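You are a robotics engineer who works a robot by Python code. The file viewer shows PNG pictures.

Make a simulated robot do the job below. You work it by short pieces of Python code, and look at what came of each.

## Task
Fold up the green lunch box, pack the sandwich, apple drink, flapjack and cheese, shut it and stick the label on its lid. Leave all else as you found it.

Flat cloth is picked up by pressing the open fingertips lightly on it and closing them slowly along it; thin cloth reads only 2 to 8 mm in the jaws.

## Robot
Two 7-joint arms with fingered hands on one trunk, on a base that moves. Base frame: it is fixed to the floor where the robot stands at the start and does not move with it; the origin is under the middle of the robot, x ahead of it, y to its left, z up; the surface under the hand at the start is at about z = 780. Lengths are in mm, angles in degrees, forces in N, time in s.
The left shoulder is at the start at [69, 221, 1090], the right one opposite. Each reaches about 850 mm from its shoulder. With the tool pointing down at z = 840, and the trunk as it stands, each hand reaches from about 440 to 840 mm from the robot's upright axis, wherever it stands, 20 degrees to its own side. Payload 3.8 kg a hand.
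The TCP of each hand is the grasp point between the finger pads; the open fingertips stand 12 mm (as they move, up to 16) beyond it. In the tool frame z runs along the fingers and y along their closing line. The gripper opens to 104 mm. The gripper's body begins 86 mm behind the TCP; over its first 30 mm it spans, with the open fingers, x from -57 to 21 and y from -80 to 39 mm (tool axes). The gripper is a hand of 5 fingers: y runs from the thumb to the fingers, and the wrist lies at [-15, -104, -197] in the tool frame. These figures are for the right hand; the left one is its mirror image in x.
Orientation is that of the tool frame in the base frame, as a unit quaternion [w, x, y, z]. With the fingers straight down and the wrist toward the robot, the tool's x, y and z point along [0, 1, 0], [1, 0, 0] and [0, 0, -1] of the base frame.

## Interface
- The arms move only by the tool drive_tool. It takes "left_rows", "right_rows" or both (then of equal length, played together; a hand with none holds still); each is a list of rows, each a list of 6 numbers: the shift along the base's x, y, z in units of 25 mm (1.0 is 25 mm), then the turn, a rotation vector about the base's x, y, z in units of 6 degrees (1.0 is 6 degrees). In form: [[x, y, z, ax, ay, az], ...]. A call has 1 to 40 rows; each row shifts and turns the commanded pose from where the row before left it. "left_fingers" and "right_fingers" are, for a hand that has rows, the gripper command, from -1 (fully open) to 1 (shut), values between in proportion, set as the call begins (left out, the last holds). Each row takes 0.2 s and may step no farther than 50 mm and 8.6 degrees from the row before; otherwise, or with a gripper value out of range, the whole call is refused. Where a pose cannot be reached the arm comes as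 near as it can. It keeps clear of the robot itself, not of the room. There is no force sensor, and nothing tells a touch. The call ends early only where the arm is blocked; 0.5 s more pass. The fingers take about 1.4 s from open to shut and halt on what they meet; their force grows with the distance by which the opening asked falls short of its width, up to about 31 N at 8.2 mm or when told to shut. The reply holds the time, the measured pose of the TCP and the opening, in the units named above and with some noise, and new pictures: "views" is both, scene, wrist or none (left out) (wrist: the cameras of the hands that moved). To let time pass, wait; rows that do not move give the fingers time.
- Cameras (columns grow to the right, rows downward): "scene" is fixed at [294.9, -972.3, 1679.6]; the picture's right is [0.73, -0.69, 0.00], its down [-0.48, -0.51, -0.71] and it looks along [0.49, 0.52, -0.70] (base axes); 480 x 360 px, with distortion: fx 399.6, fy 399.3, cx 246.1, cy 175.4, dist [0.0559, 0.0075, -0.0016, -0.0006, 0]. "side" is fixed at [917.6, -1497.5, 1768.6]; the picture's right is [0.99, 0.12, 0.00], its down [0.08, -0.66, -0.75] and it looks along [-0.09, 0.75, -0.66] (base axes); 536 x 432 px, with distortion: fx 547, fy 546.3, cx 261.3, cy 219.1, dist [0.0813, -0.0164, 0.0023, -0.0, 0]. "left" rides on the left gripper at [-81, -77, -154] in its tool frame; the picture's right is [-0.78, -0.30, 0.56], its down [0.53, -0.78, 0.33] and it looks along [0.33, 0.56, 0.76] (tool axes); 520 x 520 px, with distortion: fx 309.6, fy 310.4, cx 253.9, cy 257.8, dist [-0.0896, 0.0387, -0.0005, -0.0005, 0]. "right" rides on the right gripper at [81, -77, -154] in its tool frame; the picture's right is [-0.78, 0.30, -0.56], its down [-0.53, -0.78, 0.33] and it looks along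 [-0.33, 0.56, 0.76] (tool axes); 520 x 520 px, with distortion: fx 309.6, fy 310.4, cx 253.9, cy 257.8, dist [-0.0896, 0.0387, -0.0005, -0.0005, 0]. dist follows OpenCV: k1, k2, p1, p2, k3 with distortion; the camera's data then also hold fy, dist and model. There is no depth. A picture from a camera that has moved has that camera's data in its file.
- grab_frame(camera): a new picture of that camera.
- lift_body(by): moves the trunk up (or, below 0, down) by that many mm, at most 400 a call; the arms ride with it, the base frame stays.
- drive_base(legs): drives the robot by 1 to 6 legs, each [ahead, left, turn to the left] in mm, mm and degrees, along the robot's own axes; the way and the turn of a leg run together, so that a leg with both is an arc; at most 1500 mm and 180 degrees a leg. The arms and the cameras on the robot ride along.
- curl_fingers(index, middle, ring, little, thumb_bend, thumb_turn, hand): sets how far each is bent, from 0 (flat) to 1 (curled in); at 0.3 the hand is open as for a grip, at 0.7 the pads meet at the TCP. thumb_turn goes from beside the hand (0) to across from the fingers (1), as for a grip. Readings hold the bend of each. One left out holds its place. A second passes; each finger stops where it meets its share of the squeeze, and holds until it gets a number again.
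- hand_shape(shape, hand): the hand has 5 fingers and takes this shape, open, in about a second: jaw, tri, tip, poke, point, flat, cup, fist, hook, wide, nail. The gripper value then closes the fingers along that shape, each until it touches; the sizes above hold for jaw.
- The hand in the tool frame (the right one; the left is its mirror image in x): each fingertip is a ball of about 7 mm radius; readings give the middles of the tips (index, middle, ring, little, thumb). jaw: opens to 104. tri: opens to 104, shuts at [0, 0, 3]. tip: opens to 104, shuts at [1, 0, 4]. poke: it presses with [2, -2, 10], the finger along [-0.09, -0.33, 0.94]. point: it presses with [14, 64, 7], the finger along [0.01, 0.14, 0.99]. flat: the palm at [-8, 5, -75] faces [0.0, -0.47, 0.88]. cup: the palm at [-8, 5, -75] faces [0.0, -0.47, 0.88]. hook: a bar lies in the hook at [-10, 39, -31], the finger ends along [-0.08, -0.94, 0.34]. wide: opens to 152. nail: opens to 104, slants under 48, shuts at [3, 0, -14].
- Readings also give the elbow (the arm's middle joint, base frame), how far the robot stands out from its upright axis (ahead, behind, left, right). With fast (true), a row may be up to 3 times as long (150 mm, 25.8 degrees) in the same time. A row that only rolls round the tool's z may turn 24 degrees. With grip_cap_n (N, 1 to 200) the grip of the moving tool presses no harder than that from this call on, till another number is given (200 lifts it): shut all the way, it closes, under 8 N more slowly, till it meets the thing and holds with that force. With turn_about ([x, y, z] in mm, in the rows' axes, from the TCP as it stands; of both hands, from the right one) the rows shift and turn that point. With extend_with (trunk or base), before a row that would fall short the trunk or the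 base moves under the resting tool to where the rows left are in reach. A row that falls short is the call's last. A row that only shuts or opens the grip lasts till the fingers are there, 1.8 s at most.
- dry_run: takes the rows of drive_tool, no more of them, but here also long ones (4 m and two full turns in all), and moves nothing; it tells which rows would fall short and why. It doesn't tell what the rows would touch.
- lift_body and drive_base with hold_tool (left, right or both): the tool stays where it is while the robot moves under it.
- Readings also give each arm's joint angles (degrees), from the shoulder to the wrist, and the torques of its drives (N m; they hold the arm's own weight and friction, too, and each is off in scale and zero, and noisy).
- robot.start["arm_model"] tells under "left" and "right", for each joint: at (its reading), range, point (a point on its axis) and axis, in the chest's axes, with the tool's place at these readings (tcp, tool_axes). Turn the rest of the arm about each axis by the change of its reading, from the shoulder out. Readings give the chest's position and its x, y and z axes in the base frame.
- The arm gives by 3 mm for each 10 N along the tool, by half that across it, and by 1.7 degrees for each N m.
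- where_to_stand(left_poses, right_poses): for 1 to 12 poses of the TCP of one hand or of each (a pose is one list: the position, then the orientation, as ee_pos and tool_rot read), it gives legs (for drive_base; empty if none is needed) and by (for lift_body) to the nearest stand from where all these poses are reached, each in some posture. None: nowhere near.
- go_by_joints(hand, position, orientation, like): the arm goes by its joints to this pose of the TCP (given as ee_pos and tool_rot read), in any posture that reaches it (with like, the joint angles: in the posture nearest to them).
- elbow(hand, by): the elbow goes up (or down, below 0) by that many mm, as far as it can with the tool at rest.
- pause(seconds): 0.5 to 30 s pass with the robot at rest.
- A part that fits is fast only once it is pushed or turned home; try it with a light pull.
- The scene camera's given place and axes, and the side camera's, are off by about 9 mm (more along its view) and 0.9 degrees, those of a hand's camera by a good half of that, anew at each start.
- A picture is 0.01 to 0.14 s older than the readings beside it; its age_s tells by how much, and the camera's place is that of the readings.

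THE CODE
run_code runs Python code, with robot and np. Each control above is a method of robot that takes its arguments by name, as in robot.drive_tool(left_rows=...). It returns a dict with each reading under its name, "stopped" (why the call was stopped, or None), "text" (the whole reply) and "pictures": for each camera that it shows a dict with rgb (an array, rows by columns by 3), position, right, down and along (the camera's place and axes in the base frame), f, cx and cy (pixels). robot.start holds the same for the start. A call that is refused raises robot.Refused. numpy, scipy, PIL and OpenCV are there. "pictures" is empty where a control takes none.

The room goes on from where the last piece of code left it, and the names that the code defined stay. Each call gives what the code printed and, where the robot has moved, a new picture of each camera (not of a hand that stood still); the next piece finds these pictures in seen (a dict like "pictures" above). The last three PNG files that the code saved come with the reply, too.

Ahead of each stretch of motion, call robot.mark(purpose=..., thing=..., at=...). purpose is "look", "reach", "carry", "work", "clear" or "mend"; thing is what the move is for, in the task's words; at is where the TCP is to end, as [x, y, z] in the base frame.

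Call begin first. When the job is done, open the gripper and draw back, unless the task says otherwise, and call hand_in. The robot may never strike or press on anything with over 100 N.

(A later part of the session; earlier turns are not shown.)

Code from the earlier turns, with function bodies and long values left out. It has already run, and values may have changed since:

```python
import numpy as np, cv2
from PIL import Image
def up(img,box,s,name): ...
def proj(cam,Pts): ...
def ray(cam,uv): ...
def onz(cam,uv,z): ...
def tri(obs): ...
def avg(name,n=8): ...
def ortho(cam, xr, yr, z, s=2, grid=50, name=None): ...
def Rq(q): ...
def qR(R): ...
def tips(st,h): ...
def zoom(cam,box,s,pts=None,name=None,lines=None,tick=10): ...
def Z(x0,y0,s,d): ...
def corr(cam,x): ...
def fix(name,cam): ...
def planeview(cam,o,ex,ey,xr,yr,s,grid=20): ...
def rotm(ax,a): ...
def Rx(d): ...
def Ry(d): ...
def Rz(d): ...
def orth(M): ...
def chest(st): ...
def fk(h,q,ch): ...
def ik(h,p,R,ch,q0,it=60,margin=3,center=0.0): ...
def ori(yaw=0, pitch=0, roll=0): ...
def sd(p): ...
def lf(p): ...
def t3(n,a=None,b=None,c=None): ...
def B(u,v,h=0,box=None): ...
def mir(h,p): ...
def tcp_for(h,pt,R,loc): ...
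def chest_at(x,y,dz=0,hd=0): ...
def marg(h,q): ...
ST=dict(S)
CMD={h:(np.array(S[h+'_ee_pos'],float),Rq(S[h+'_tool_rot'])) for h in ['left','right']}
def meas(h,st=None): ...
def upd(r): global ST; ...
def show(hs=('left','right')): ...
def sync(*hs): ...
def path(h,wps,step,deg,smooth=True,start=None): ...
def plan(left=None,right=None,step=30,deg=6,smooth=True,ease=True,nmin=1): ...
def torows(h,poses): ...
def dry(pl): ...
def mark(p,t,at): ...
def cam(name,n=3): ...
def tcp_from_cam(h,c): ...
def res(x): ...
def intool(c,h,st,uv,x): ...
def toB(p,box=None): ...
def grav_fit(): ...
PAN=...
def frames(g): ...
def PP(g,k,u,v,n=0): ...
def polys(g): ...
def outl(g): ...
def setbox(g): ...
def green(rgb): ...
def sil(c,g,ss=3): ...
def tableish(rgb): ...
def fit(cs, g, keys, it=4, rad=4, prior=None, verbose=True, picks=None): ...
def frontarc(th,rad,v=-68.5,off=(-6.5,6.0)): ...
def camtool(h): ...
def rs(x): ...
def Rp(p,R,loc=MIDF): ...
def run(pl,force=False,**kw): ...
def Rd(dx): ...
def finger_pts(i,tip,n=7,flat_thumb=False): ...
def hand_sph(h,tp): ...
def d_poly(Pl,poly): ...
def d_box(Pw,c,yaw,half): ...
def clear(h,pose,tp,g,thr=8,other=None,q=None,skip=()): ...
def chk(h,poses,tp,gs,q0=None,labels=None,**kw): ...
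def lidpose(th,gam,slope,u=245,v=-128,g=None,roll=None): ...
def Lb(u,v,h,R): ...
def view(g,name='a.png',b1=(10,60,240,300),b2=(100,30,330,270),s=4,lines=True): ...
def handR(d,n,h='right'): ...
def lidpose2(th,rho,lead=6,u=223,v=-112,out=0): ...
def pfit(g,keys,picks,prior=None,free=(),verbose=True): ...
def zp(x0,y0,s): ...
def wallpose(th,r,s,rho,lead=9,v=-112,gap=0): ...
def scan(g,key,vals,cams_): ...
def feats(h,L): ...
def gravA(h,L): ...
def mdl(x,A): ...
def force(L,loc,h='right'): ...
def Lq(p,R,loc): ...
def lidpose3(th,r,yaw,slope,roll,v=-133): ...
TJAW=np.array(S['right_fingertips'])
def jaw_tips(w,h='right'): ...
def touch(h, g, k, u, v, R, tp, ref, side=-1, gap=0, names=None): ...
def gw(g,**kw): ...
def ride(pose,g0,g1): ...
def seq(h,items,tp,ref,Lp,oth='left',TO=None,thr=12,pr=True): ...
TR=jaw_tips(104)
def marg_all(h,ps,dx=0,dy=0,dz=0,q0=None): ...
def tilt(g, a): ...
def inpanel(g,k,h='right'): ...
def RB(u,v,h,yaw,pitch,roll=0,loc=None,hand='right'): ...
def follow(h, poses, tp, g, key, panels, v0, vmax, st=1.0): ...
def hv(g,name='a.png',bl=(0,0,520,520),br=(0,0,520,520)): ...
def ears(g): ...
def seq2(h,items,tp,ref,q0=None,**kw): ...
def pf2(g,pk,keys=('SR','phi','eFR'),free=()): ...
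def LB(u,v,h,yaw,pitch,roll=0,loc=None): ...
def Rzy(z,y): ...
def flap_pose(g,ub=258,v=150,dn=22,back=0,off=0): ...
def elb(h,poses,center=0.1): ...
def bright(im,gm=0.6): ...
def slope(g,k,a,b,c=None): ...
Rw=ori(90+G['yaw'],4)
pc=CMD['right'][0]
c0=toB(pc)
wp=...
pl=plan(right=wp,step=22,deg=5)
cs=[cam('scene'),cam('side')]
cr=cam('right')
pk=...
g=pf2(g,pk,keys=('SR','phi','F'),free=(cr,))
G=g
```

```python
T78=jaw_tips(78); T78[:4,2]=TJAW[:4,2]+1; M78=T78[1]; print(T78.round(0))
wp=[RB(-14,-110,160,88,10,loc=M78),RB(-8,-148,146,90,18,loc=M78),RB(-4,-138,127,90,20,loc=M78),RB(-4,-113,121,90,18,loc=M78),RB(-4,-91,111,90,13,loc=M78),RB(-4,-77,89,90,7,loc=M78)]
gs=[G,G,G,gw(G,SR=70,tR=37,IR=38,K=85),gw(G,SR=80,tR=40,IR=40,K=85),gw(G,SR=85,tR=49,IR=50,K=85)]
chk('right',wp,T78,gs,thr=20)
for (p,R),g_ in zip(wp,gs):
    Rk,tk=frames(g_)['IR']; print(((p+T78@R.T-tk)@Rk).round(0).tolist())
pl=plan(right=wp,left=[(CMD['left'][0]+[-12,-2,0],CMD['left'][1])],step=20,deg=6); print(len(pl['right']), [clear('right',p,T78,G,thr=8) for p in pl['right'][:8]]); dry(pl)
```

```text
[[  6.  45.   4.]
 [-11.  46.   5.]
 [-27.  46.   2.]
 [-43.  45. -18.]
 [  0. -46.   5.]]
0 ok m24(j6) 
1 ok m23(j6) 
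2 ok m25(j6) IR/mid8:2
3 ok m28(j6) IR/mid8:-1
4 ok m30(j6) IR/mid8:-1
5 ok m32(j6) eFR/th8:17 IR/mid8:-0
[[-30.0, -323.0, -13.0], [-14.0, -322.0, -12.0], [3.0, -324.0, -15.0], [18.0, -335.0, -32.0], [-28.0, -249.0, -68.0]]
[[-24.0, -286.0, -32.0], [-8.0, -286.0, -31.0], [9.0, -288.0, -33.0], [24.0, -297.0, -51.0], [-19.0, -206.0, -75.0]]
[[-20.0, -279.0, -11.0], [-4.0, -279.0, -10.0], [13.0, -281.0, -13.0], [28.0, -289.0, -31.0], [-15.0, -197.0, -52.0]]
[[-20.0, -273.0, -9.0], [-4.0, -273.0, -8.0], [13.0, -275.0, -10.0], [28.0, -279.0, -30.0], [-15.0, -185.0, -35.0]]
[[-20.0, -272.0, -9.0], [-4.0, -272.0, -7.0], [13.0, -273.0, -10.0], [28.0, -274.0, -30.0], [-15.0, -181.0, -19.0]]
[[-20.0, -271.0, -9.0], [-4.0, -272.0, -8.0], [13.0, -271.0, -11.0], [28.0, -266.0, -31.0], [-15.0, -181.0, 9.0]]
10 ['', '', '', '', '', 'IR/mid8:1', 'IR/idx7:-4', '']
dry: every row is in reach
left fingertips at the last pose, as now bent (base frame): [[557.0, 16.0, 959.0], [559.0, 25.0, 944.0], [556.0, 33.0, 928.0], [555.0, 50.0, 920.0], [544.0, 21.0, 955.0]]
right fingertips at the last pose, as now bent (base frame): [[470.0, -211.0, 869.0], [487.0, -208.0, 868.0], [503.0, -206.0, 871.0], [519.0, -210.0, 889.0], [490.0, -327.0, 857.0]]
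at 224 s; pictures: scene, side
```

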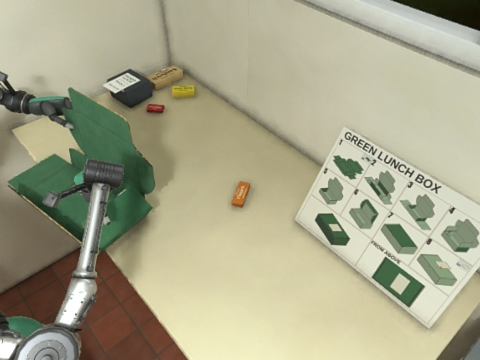

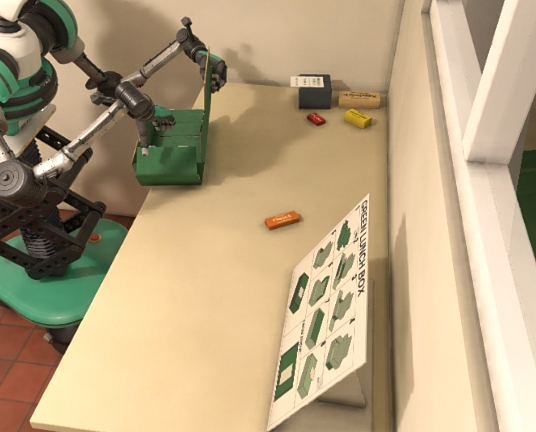

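```python
sync('right')
pl=plan(right=wp,left=[(CMD['left'][0]+[-12,-2,0],CMD['left'][1])],step=16,deg=6)
mark('work','green lunch box',wp[-1][0]); run(pl,right_fingers=-0.5)
show(['right','left']); print(force(ST,[0,0,0],'left')[0].round(1),force(ST,M78,'right')[0].round(1))
cs=[cam('scene'),cam('side')]; cl=cam('left'); cr=cam('right')
g=gw(G,SR=85,tR=49,IR=50,K=85,eFR=85,eKR=85)
for i in range(2): g=fit(cs,g,['x','y','yaw','K','lid'],rad=5)
hv(g); view(g,'b.png'); print(inpanel(g,'IR'))
```

```text
right tcp [ 483.  -263.2  870.8] err [1.1 1.8 3. ] rot err [0.4 0.1 0.4] w 76.0 jaw bend [0.41, 0.39, 0.4, 0.41, 0.41, 0.99] 
   q [60.5, 40.1, -37.8, 92.0, 98.3, -89.7, -59.6] tq [13.57, 3.13, 6.67, 3.06, 0.39, 0.31, 0.01] elb [237.3, -529.5, 951.5]
left tcp [552.9  23.7 954.4] err [ 2.  -1.  -0.5] rot err [-0.2 -0.2 -0. ] w 0.3 jaw bend [0.7, 0.7, 0.7, 0.72, 0.68, 1.0] 
   q [31.4, 13.8, 11.8, 105.9, 68.4, -77.0, 30.7] tq [11.7, 3.14, 1.1, 5.8, 0.68, 0.72, -0.07] elb [172.0, 158.8, 836.1]
[ 0.1 -0.1 -1. ] [ 0.2 -0.3 -2.4]
538 edge pts, med 0.26 {'x': 475.0, 'y': -142.1, 'yaw': 8.8, 'K': 82.1, 'lid': 7.0}
534 edge pts, med 0.27 {'x': 475.0, 'y': -142.0, 'yaw': 8.8, 'K': 82.0, 'lid': 7.0}
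[[ -17. -273.  -14.]
 [   1. -274.  -14.]
 [  17. -274.  -17.]
 [  33. -271.  -30.]
 [ -11. -182.    4.]]
at 227 s; pictures: scene, right, left, side, a.png, b.png
```

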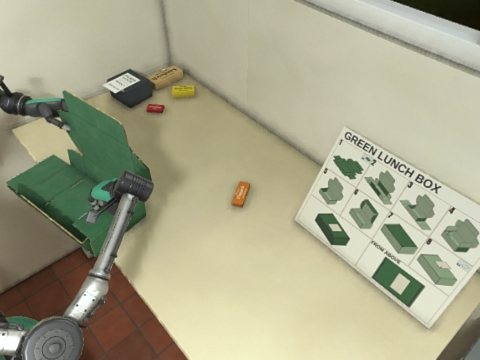

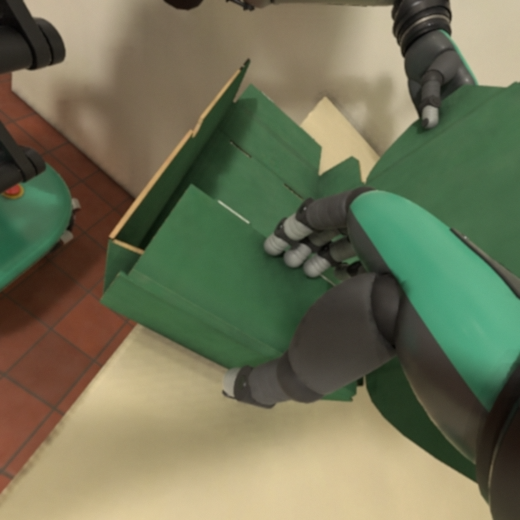

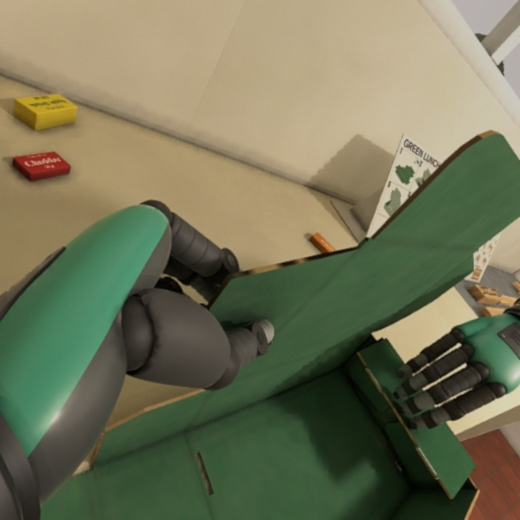

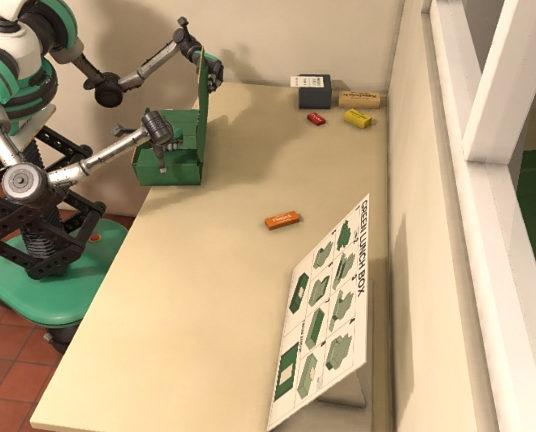

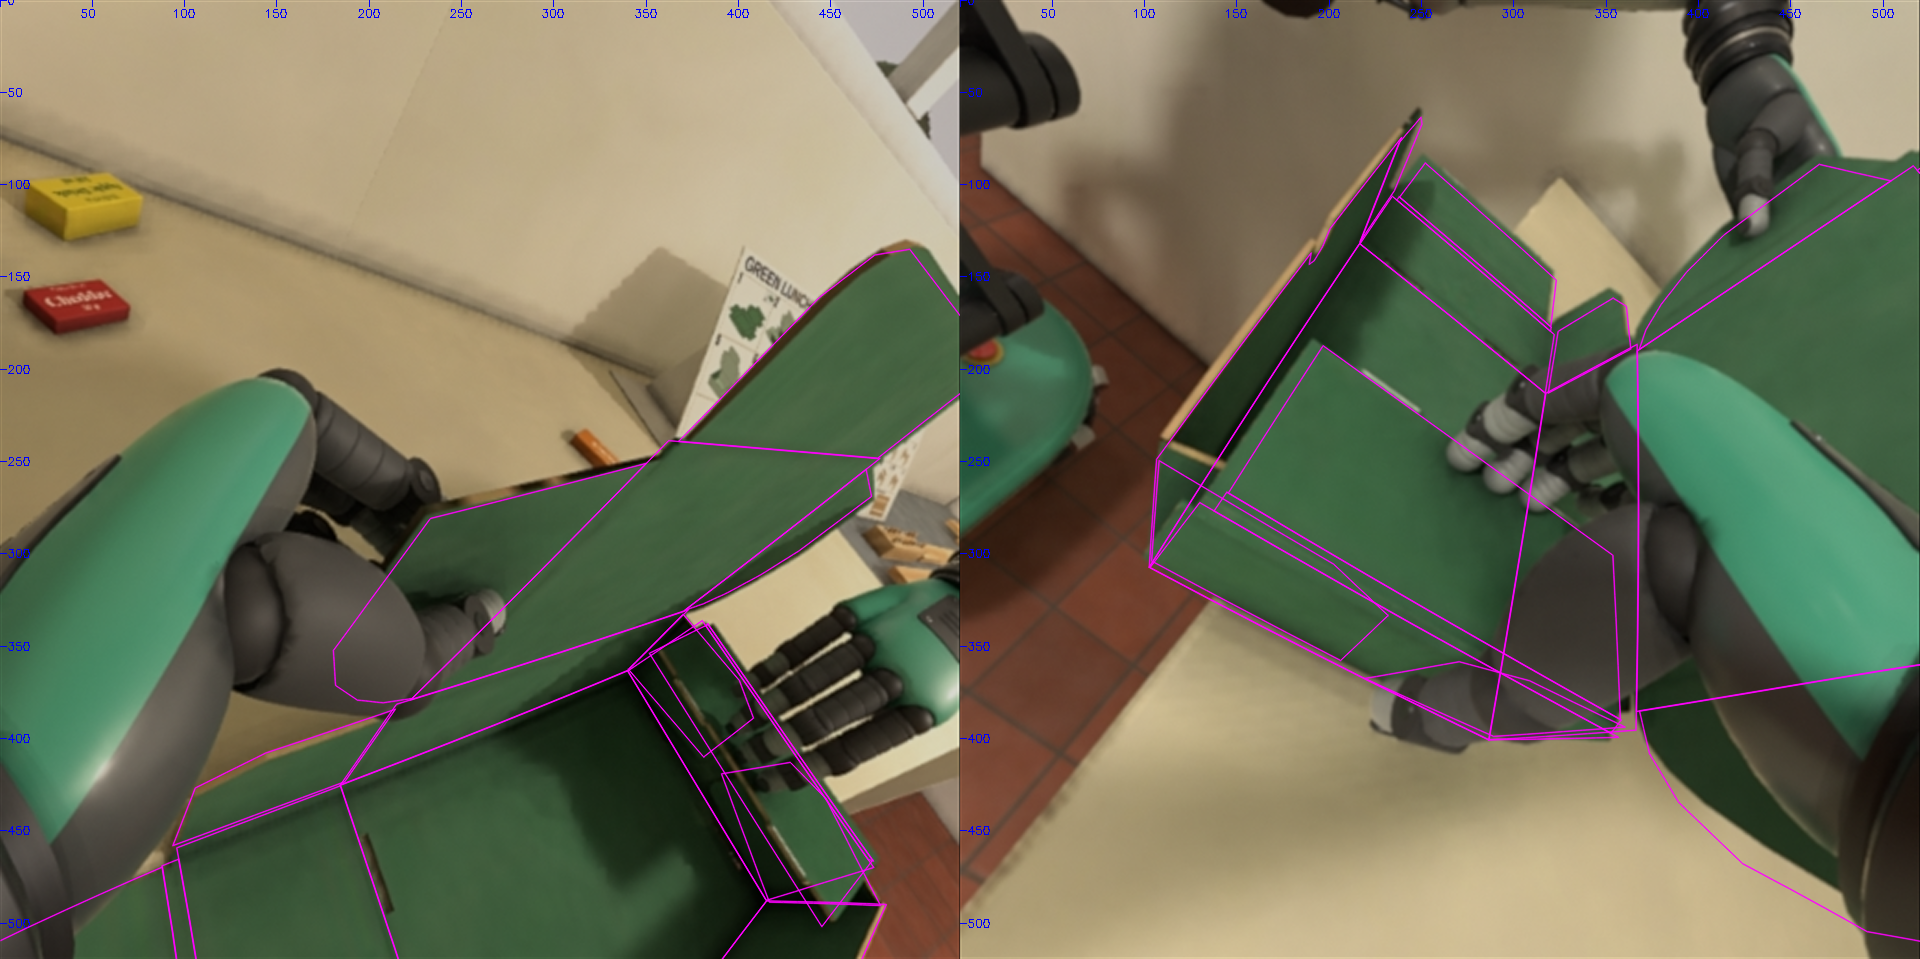

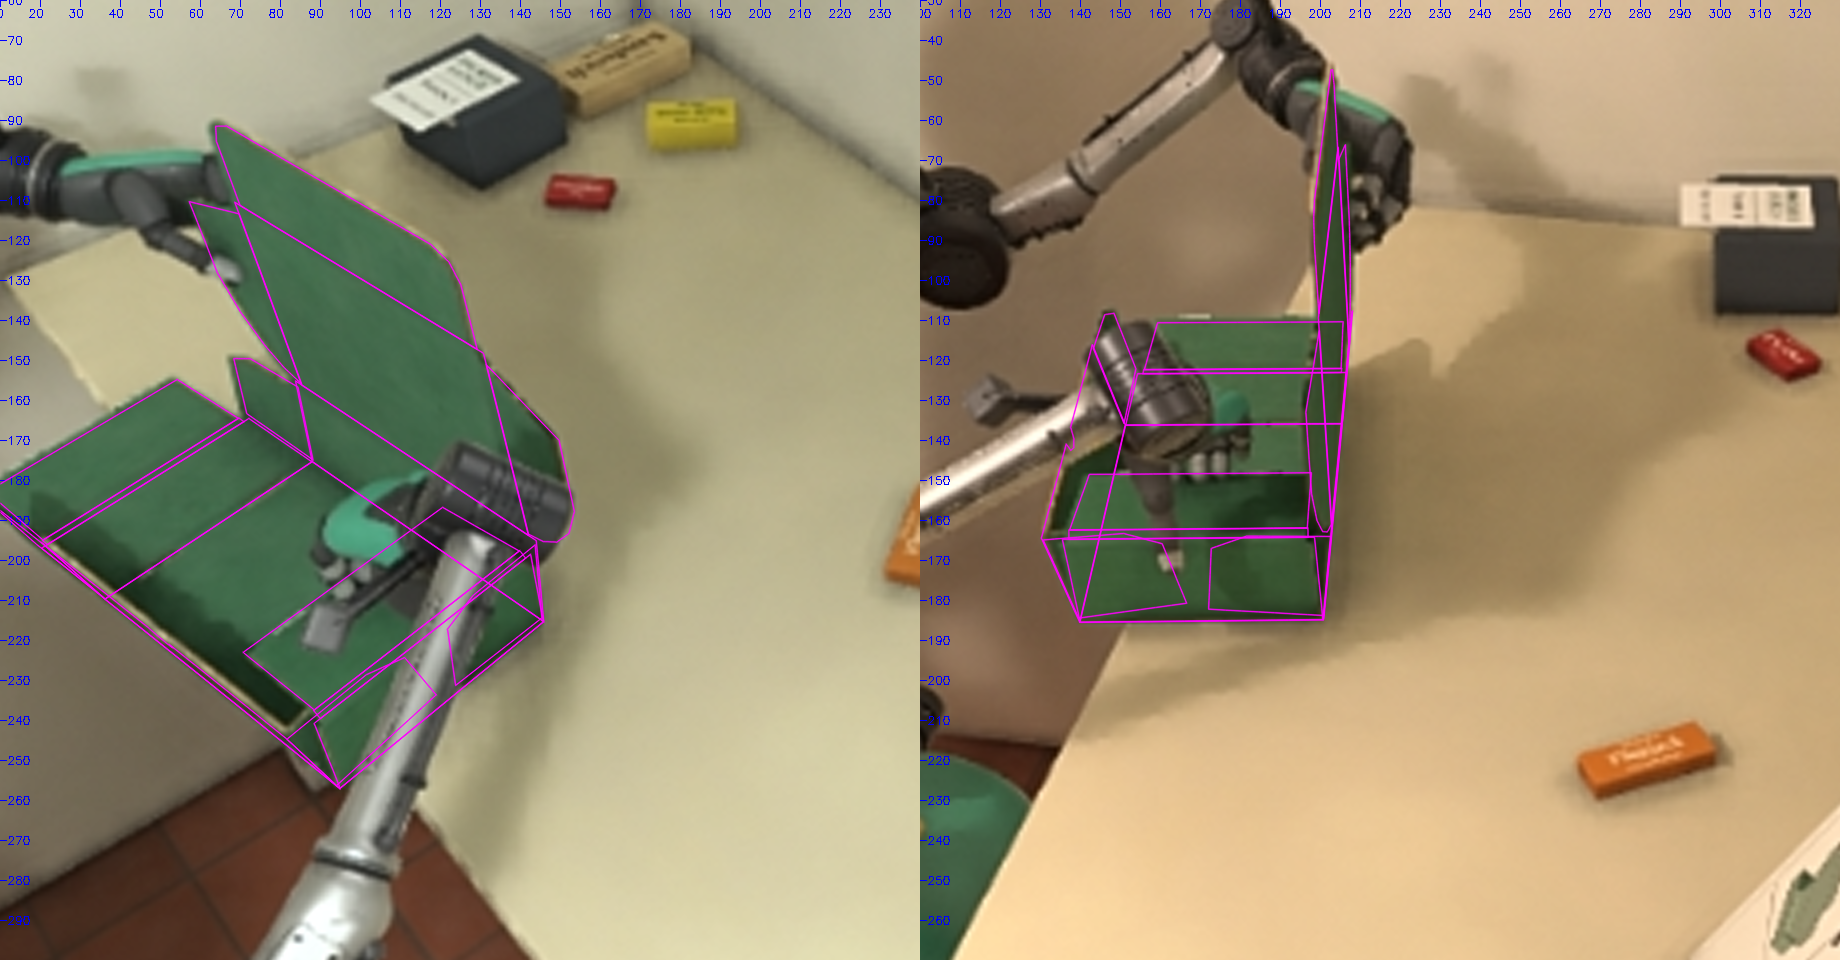

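```python
import inspect
print({k:round(float(v),1) for k,v in g.items()})
print({k:round(float(v),1) for k,v in G.items()})
show()
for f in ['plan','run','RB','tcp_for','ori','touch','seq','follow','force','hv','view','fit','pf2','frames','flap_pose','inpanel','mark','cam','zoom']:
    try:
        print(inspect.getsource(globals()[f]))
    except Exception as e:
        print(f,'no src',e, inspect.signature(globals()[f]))
```

```text
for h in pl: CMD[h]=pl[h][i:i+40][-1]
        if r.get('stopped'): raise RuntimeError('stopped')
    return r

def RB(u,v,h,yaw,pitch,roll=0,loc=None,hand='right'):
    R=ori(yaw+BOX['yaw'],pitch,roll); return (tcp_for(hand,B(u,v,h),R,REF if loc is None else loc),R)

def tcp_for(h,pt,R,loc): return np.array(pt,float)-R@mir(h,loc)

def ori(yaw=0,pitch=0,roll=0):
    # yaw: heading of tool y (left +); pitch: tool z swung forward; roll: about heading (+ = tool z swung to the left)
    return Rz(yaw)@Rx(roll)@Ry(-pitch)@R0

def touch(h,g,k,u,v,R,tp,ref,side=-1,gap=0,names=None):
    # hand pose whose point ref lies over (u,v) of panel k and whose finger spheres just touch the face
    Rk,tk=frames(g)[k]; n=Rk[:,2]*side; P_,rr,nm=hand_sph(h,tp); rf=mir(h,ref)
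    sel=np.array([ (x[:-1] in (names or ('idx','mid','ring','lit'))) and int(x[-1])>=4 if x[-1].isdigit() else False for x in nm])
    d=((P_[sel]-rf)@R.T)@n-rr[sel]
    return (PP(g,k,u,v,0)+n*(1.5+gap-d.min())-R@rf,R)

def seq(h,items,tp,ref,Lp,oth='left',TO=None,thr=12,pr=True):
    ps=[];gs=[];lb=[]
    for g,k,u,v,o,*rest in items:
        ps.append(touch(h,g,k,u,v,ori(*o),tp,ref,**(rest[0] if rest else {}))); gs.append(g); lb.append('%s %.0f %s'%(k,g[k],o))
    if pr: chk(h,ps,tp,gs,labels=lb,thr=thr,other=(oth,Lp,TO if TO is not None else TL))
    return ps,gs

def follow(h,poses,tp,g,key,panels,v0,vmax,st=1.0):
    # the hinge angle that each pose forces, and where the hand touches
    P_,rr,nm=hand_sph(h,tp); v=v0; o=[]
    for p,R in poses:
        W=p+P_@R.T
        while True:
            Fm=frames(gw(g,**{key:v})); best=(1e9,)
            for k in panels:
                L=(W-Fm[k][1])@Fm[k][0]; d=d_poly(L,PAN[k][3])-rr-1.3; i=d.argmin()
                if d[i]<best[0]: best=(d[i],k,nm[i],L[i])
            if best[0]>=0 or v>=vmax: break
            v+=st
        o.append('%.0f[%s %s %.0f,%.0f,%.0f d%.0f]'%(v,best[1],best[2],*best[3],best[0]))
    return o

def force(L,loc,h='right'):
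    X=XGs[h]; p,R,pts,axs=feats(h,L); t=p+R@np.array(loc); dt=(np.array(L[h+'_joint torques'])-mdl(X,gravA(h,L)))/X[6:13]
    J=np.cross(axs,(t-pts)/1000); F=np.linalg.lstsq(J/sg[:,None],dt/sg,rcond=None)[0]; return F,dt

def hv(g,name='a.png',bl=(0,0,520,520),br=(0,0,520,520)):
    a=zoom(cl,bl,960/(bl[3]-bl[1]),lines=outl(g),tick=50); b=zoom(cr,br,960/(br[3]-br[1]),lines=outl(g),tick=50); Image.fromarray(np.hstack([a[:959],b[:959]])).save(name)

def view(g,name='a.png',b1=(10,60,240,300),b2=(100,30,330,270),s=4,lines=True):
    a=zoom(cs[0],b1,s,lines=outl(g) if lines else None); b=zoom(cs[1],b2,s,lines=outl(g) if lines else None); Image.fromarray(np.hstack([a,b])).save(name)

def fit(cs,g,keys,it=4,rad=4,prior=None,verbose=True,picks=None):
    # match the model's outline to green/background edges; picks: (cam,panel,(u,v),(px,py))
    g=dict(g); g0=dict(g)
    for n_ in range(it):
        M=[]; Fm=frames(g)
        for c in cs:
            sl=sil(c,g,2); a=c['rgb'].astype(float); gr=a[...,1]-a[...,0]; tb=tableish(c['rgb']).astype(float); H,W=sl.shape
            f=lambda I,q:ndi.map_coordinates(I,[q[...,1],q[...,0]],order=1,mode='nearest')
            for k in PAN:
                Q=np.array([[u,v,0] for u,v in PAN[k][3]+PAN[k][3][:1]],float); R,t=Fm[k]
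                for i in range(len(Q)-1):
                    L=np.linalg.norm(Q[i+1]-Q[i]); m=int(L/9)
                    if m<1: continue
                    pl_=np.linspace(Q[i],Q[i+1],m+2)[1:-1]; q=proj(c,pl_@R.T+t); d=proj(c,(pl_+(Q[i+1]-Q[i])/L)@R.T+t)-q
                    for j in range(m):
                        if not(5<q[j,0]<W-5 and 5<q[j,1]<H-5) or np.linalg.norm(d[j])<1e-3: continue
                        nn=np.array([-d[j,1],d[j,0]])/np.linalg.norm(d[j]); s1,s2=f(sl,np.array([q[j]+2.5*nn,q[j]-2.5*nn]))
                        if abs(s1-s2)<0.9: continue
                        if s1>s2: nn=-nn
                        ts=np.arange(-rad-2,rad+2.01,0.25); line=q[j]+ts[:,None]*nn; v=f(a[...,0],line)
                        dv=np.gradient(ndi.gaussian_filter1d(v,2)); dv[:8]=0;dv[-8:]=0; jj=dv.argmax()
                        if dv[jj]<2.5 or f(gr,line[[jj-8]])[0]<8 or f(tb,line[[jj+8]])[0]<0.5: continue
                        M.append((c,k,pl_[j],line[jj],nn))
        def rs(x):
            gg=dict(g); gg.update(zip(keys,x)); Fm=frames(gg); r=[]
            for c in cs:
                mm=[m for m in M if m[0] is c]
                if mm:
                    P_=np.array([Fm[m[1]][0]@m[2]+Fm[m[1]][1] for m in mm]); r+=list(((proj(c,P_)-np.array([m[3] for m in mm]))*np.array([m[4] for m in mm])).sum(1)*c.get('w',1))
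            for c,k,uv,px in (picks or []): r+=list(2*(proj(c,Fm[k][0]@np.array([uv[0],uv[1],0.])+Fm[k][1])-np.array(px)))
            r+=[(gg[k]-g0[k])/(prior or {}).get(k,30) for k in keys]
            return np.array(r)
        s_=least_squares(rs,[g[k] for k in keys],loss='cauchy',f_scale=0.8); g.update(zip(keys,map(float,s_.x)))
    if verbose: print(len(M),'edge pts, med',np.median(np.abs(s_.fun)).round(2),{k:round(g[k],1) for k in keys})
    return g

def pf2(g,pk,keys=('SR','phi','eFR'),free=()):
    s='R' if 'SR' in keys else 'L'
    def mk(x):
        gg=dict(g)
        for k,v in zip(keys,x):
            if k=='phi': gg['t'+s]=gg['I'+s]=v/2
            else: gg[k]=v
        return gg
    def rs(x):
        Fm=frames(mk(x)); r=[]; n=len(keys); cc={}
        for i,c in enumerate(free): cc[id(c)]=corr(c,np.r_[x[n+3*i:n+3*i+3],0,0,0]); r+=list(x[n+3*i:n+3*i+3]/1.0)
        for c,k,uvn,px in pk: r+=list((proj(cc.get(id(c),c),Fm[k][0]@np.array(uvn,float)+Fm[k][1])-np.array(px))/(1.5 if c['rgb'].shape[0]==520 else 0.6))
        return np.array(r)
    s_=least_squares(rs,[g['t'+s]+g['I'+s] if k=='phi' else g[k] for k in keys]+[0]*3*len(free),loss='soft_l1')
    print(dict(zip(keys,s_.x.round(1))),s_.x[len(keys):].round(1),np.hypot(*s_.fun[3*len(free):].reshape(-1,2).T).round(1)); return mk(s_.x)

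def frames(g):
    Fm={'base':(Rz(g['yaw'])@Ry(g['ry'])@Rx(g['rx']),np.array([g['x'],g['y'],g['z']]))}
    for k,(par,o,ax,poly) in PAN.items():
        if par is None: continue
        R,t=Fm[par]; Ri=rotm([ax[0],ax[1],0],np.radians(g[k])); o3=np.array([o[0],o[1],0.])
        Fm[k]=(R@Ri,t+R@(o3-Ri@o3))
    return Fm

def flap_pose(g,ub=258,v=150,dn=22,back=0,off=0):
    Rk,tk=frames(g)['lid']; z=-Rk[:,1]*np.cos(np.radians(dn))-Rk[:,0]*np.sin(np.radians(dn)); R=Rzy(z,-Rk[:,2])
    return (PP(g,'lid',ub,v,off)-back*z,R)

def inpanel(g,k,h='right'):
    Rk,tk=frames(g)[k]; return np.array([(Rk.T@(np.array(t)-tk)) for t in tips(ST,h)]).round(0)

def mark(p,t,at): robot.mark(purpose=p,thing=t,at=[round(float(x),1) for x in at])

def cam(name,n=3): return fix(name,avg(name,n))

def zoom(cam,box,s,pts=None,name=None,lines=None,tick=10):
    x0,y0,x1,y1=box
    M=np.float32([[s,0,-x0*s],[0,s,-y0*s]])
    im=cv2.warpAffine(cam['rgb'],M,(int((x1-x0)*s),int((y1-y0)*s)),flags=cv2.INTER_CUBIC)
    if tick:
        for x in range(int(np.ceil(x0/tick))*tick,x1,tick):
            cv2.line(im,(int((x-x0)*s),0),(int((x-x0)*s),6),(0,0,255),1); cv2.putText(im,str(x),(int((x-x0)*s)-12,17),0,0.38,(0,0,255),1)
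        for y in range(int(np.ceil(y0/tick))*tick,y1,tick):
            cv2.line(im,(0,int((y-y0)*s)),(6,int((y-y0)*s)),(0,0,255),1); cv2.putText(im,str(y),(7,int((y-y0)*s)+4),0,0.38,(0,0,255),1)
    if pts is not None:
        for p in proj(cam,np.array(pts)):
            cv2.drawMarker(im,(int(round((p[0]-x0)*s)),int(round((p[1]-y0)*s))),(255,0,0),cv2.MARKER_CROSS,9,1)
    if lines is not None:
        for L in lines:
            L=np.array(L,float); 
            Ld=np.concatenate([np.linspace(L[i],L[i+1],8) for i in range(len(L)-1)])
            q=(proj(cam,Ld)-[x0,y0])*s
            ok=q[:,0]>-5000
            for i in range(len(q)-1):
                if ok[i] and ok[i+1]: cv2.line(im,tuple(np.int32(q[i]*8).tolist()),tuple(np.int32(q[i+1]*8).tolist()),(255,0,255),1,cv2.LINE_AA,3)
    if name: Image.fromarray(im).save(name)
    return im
at 227 s; pictures: none, as the robot has not moved
```

```python
print({k:round(float(v),1) for k,v in g.items()})
show()
```

```text
{'x': 475.0, 'y': -142.0, 'z': 780.8, 'yaw': 8.8, 'rx': 0.0, 'ry': 0.0, 'F': 78.1, 'K': 82.0, 'lid': 7.0, 'tuck': 0.0, 'eFL': 0.0, 'eKL': 0.0, 'dL': -0.4, 'SL': 0.0, 'tL': 0.0, 'IL': 0.0, 'eFR': 85.0, 'eKR': 85.0, 'dR': 5.0, 'SR': 85.0, 'tR': 49.0, 'IR': 50.0}
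left tcp [552.9  23.7 954.4] err [ 2.  -1.  -0.5] rot err [-0.2 -0.2 -0. ] w 0.3 jaw bend [0.7, 0.7, 0.7, 0.72, 0.68, 1.0] 
   q [31.4, 13.8, 11.8, 105.9, 68.4, -77.0, 30.7] tq [11.7, 3.14, 1.1, 5.8, 0.68, 0.72, -0.07] elb [172.0, 158.8, 836.1]
right tcp [ 483.  -263.2  870.8] err [1.1 1.8 3. ] rot err [0.4 0.1 0.4] w 76.0 jaw bend [0.41, 0.39, 0.4, 0.41, 0.41, 0.99] 
   q [60.5, 40.1, -37.8, 92.0, 98.3, -89.7, -59.6] tq [13.57, 3.13, 6.67, 3.06, 0.39, 0.31, 0.01] elb [237.3, -529.5, 951.5]
at 227 s; pictures: none, as the robot has not moved
```

```python
for k,v in PAN.items(): print(k,v[0],v[1],v[2],[tuple(np.round(p,1)) for p in v[3]])
G=gw(g,F=79); setbox(G); g=dict(G)
cs=[cam('scene'),cam('side')]; cl=cam('left'); cr=cam('right')
view(G,'a.png'); hv(G,'b.png')
Image.fromarray(np.hstack([cv2.resize(cs[0]['rgb'],None,fx=2,fy=2,interpolation=cv2.INTER_CUBIC)[:720],cv2.resize(cs[1]['rgb'],None,fx=720/432,fy=720/432,interpolation=cv2.INTER_CUBIC)[:720]])).save('c.png')
```

```text
base None None None [(np.float64(-87.8), np.float64(-130.6)), (np.float64(87.8), np.float64(-130.6)), (np.float64(87.8), np.float64(130.6)), (np.float64(-87.8), np.float64(130.6))]
F base (-87.8, 0) (0, 1) [(np.float64(-87.8), np.float64(130.6)), (np.float64(-164.3), np.float64(130.6)), (np.float64(-164.3), np.float64(11.3)), (np.float64(-156.3), np.float64(8.0)), (np.float64(-153.3), np.float64(0.0)), (np.float64(-156.3), np.float64(-8.0)), (np.float64(-164.3), np.float64(-11.3)), (np.float64(-164.3), np.float64(-130.6)), (np.float64(-87.8), np.float64(-130.6))]
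K base (87.8, 0) (0, -1) [(np.float64(87.8), np.float64(-130.6)), (np.float64(166.5), np.float64(-130.6)), (np.float64(166.5), np.float64(130.6)), (np.float64(87.8), np.float64(130.6))]
lid K (166.5, 0) (0, -1) [(np.float64(166.5), np.float64(-123.0)), (np.float64(332.5), np.float64(-123.0)), (np.float64(332.5), np.float64(123.0)), (np.float64(166.5), np.float64(123.0))]
tuck lid (332.5, 0) (0, -1) [(np.float64(332.5), np.float64(-117.3)), (np.float64(383.0), np.float64(-117.3)), (np.int64(397), np.int64(-111)), (np.int64(403), np.int64(-97)), (np.int64(403), np.int64(97)), (np.int64(397), np.int64(111)), (np.float64(383.0), np.float64(117.3)), (np.float64(332.5), np.float64(117.3))]
eFL F (0, 129) (1, 0) [(np.float64(-90.5), np.float64(129.0)), (np.float64(-91.5), np.float64(211.5)), (np.float64(-145.2), np.float64(211.5)), (np.float64(-158.0), np.float64(187.5)), (np.float64(-161.5), np.float64(129.0))]
eKL K (0, 129) (1, 0) [(np.float64(90.5), np.float64(129.0)), (np.float64(91.5), np.float64(211.5)), (np.float64(145.8), np.float64(211.5)), (np.float64(158.0), np.float64(187.5)), (np.float64(161.5), np.float64(129.0))]
dL lid (0, 123.0) (1, 0) [(np.float64(168.0), np.float64(123.0)), (np.int64(174), np.int64(141)), (np.int64(187), np.int64(159)), (np.int64(209), np.int64(177)), (np.float64(239.0), np.float64(189.5)), (np.float64(302.3), np.float64(189.5)), (np.float64(323.0), np.float64(123.0))]
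SL base (0, 130.6) (1, 0) [(np.float64(-87.5), np.float64(130.6)), (np.float64(-87.5), np.float64(209.5)), (np.float64(87.5), np.float64(209.5)), (np.float64(87.5), np.float64(130.6))]
tL SL (0, 209.5) (1, 0) [(np.float64(-83.0), np.float64(209.5)), (np.float64(-83.0), np.float64(216.0)), (np.float64(83.0), np.float64(216.0)), (np.float64(83.0), np.float64(209.5))]
IL tL (0, 216.0) (1, 0) [(np.float64(-82.5), np.float64(216.0)), (np.float64(-80.2), np.float64(293.0)), (np.float64(80.2), np.float64(293.0)), (np.float64(82.5), np.float64(216.0))]
eFR F (0, -129) (-1, 0) [(np.float64(-90.5), np.float64(-129.0)), (np.float64(-91.5), np.float64(-211.5)), (np.float64(-145.2), np.float64(-211.5)), (np.float64(-158.0), np.float64(-187.5)), (np.float64(-161.5), np.float64(-129.0))]
eKR K (0, -129) (-1, 0) [(np.float64(90.5), np.float64(-129.0)), (np.float64(91.5), np.float64(-211.5)), (np.float64(145.8), np.float64(-211.5)), (np.float64(158.0), np.float64(-187.5)), (np.float64(161.5), np.float64(-129.0))]
dR lid (0, -123.0) (-1, 0) [(np.float64(168.0), np.float64(-123.0)), (np.int64(174), np.int64(-141)), (np.int64(187), np.int64(-159)), (np.int64(209), np.int64(-177)), (np.float64(239.0), np.float64(-189.5)), (np.float64(302.3), np.float64(-189.5)), (np.float64(323.0), np.float64(-123.0))]
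SR base (0, -130.6) (-1, 0) [(np.float64(-87.5), np.float64(-130.6)), (np.float64(-87.5), np.float64(-209.5)), (np.float64(87.5), np.float64(-209.5)), (np.float64(87.5), np.float64(-130.6))]
tR SR (0, -209.5) (-1, 0) [(np.float64(-83.0), np.float64(-209.5)), (np.float64(-83.0), np.float64(-216.0)), (np.float64(83.0), np.float64(-216.0)), (np.float64(83.0), np.float64(-209.5))]
IR tR (0, -216.0) (-1, 0) [(np.float64(-82.5), np.float64(-216.0)), (np.float64(-80.2), np.float64(-293.0)), (np.float64(80.2), np.float64(-293.0)), (np.float64(82.5), np.float64(-216.0))]
at 227 s; pictures: a.png, b.png, c.png
```

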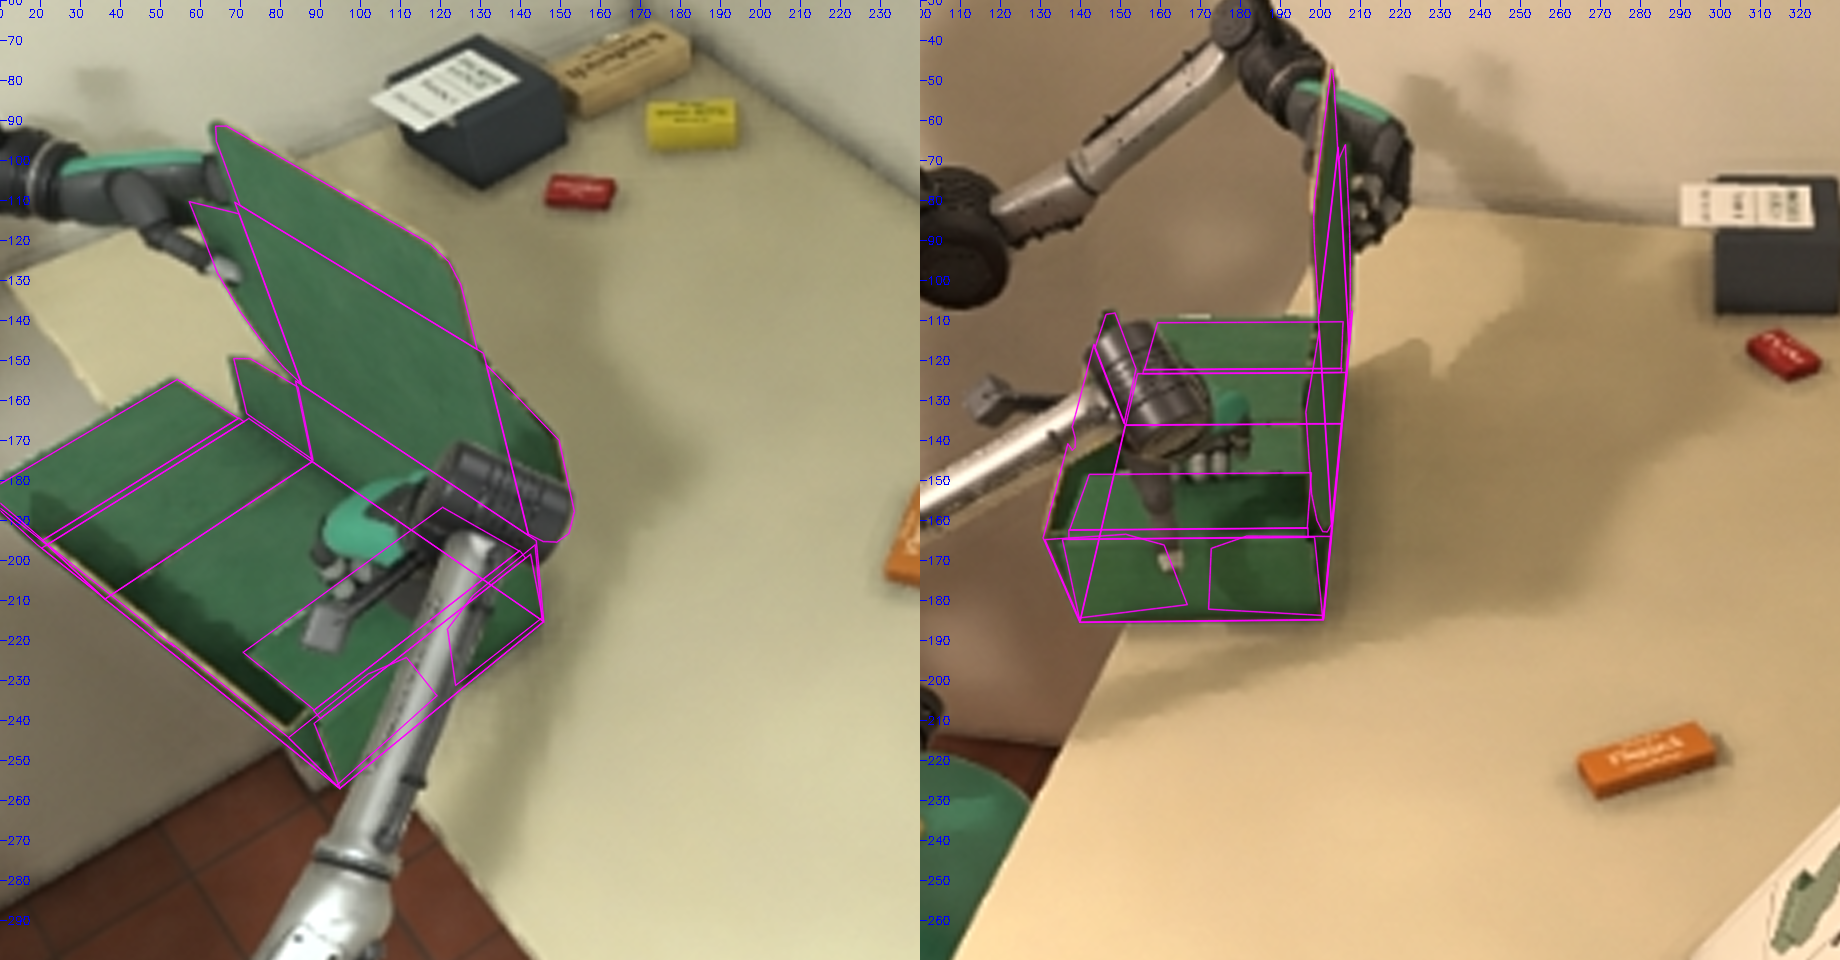

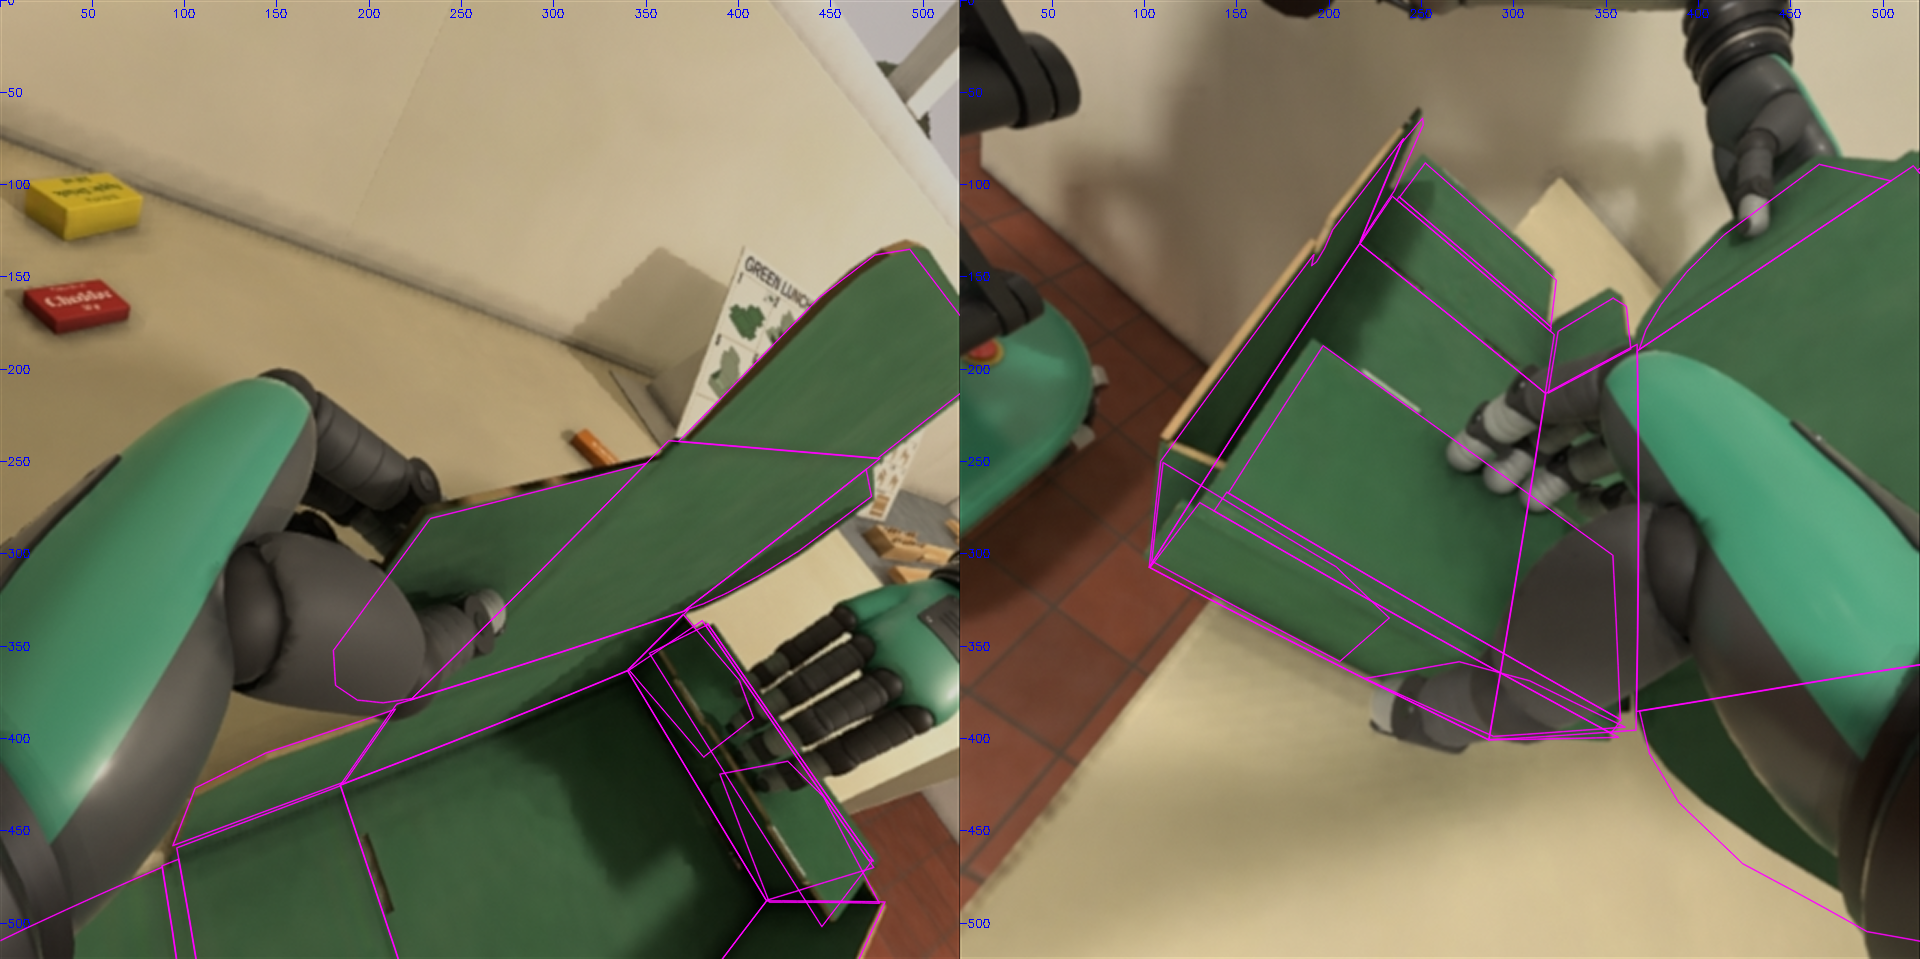

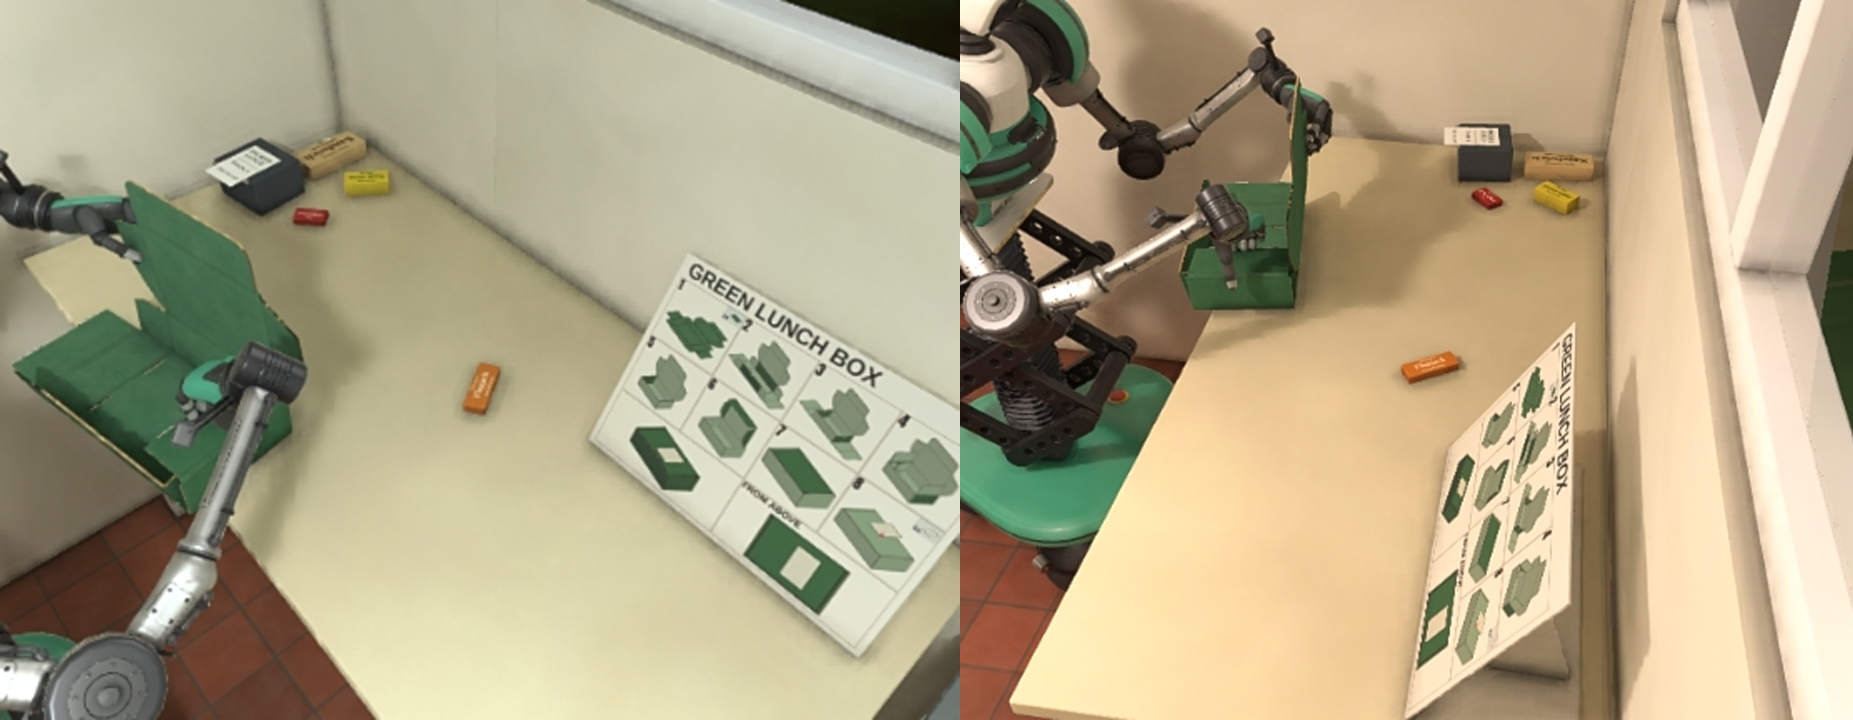

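```python
Z0=np.zeros(3)
print('tcp in box',toB(meas('right')[0]).round(1),'tips',np.array([toB(t) for t in tips(ST,'right')]).round(0))
def RT(u,v,h,yaw,pitch,roll=0): return RB(u,v,h,yaw,pitch,roll,loc=Z0)
def LT(u,v,h,yaw,pitch,roll=0): return RB(u,v,h,yaw,pitch,roll,loc=Z0,hand='left')
W1=[RT(-10,-117,74,90,4),RT(-10,-117,58,90,2)]
chk('right',W1,jaw_tips(54),gw(G,tR=60,IR=62),thr=14)
pl=plan(right=W1,step=9,deg=3); print(len(pl['right'])); dry(pl)
```

```text
tcp in box [ -10.6 -121.    91.5] tips [[ -17.  -75.   94.]
 [   1.  -74.   94.]
 [  17.  -74.   98.]
 [  33.  -76.  111.]
 [ -11. -167.   83.]]
0 ok m28(j6) eFR/th8:7 SR/th8:6 tR/th7:10 IR/mid8:0
1 ok m31(j6) eFR/th8:6 SR/th8:7 IR/ring8:-5
5
dry: every row is in reach
right fingertips at the last pose, as now bent (base frame): [[472.0, -214.0, 836.0], [490.0, -210.0, 836.0], [504.0, -208.0, 839.0], [520.0, -205.0, 853.0], [492.0, -305.0, 833.0]]
at 227 s; pictures: scene, side
```

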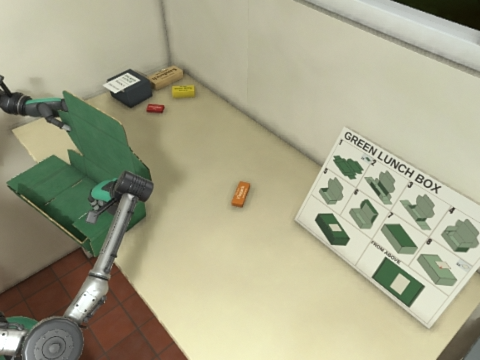

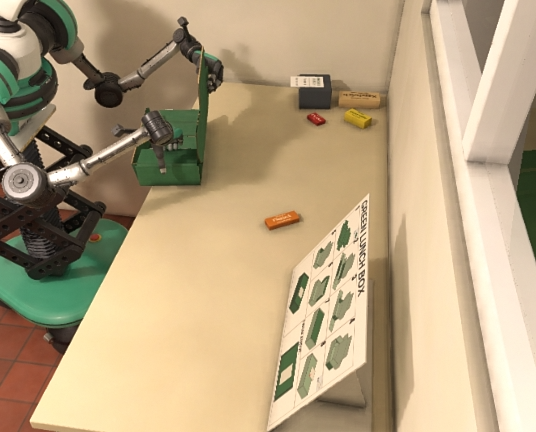

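```python
val=lambda w:1-2*w/104
mark('work','green lunch box: right inner wall',W1[-1][0])
run(pl,right_fingers=val(54))
show(['right']); print('F',force(ST,[-11,34,6])[0].round(1))
print('tips',np.array([toB(t) for t in tips(ST,'right')]).round(0))
cs=[cam('scene'),cam('side')]; cl=cam('left'); cr=cam('right')
g=fit(cs,gw(G,tR=66,IR=66),['x','y','yaw','K','lid','F'])
view(g,'a.png'); hv(g,'b.png',bl=(260,260,520,520))
```

```text
right tcp [ 487.2 -258.   838.8] err [4.2 1.2 1.5] rot err [0.6 0.1 0.2] w 35.9 jaw bend [0.58, 0.53, 0.58, 0.58, 0.58, 1.0] 
   q [60.2, 38.9, -41.2, 91.8, 93.1, -88.7, -59.8] tq [13.58, 2.51, 6.43, 2.5, 0.08, 0.2, -0.06] elb [240.6, -526.7, 947.4]
F [ 0.7 -0.7 -3.8]
tips [[ -11.  -94.   57.]
 [   5.  -87.   57.]
 [  21.  -94.   61.]
 [  38.  -92.   73.]
 [  -5. -138.   56.]]
462 edge pts, med 0.26 {'x': 475.9, 'y': -137.5, 'yaw': 6.8, 'K': 79.3, 'lid': 13.9, 'F': 83.9}
at 229 s; pictures: scene, right, side, a.png, b.png
```

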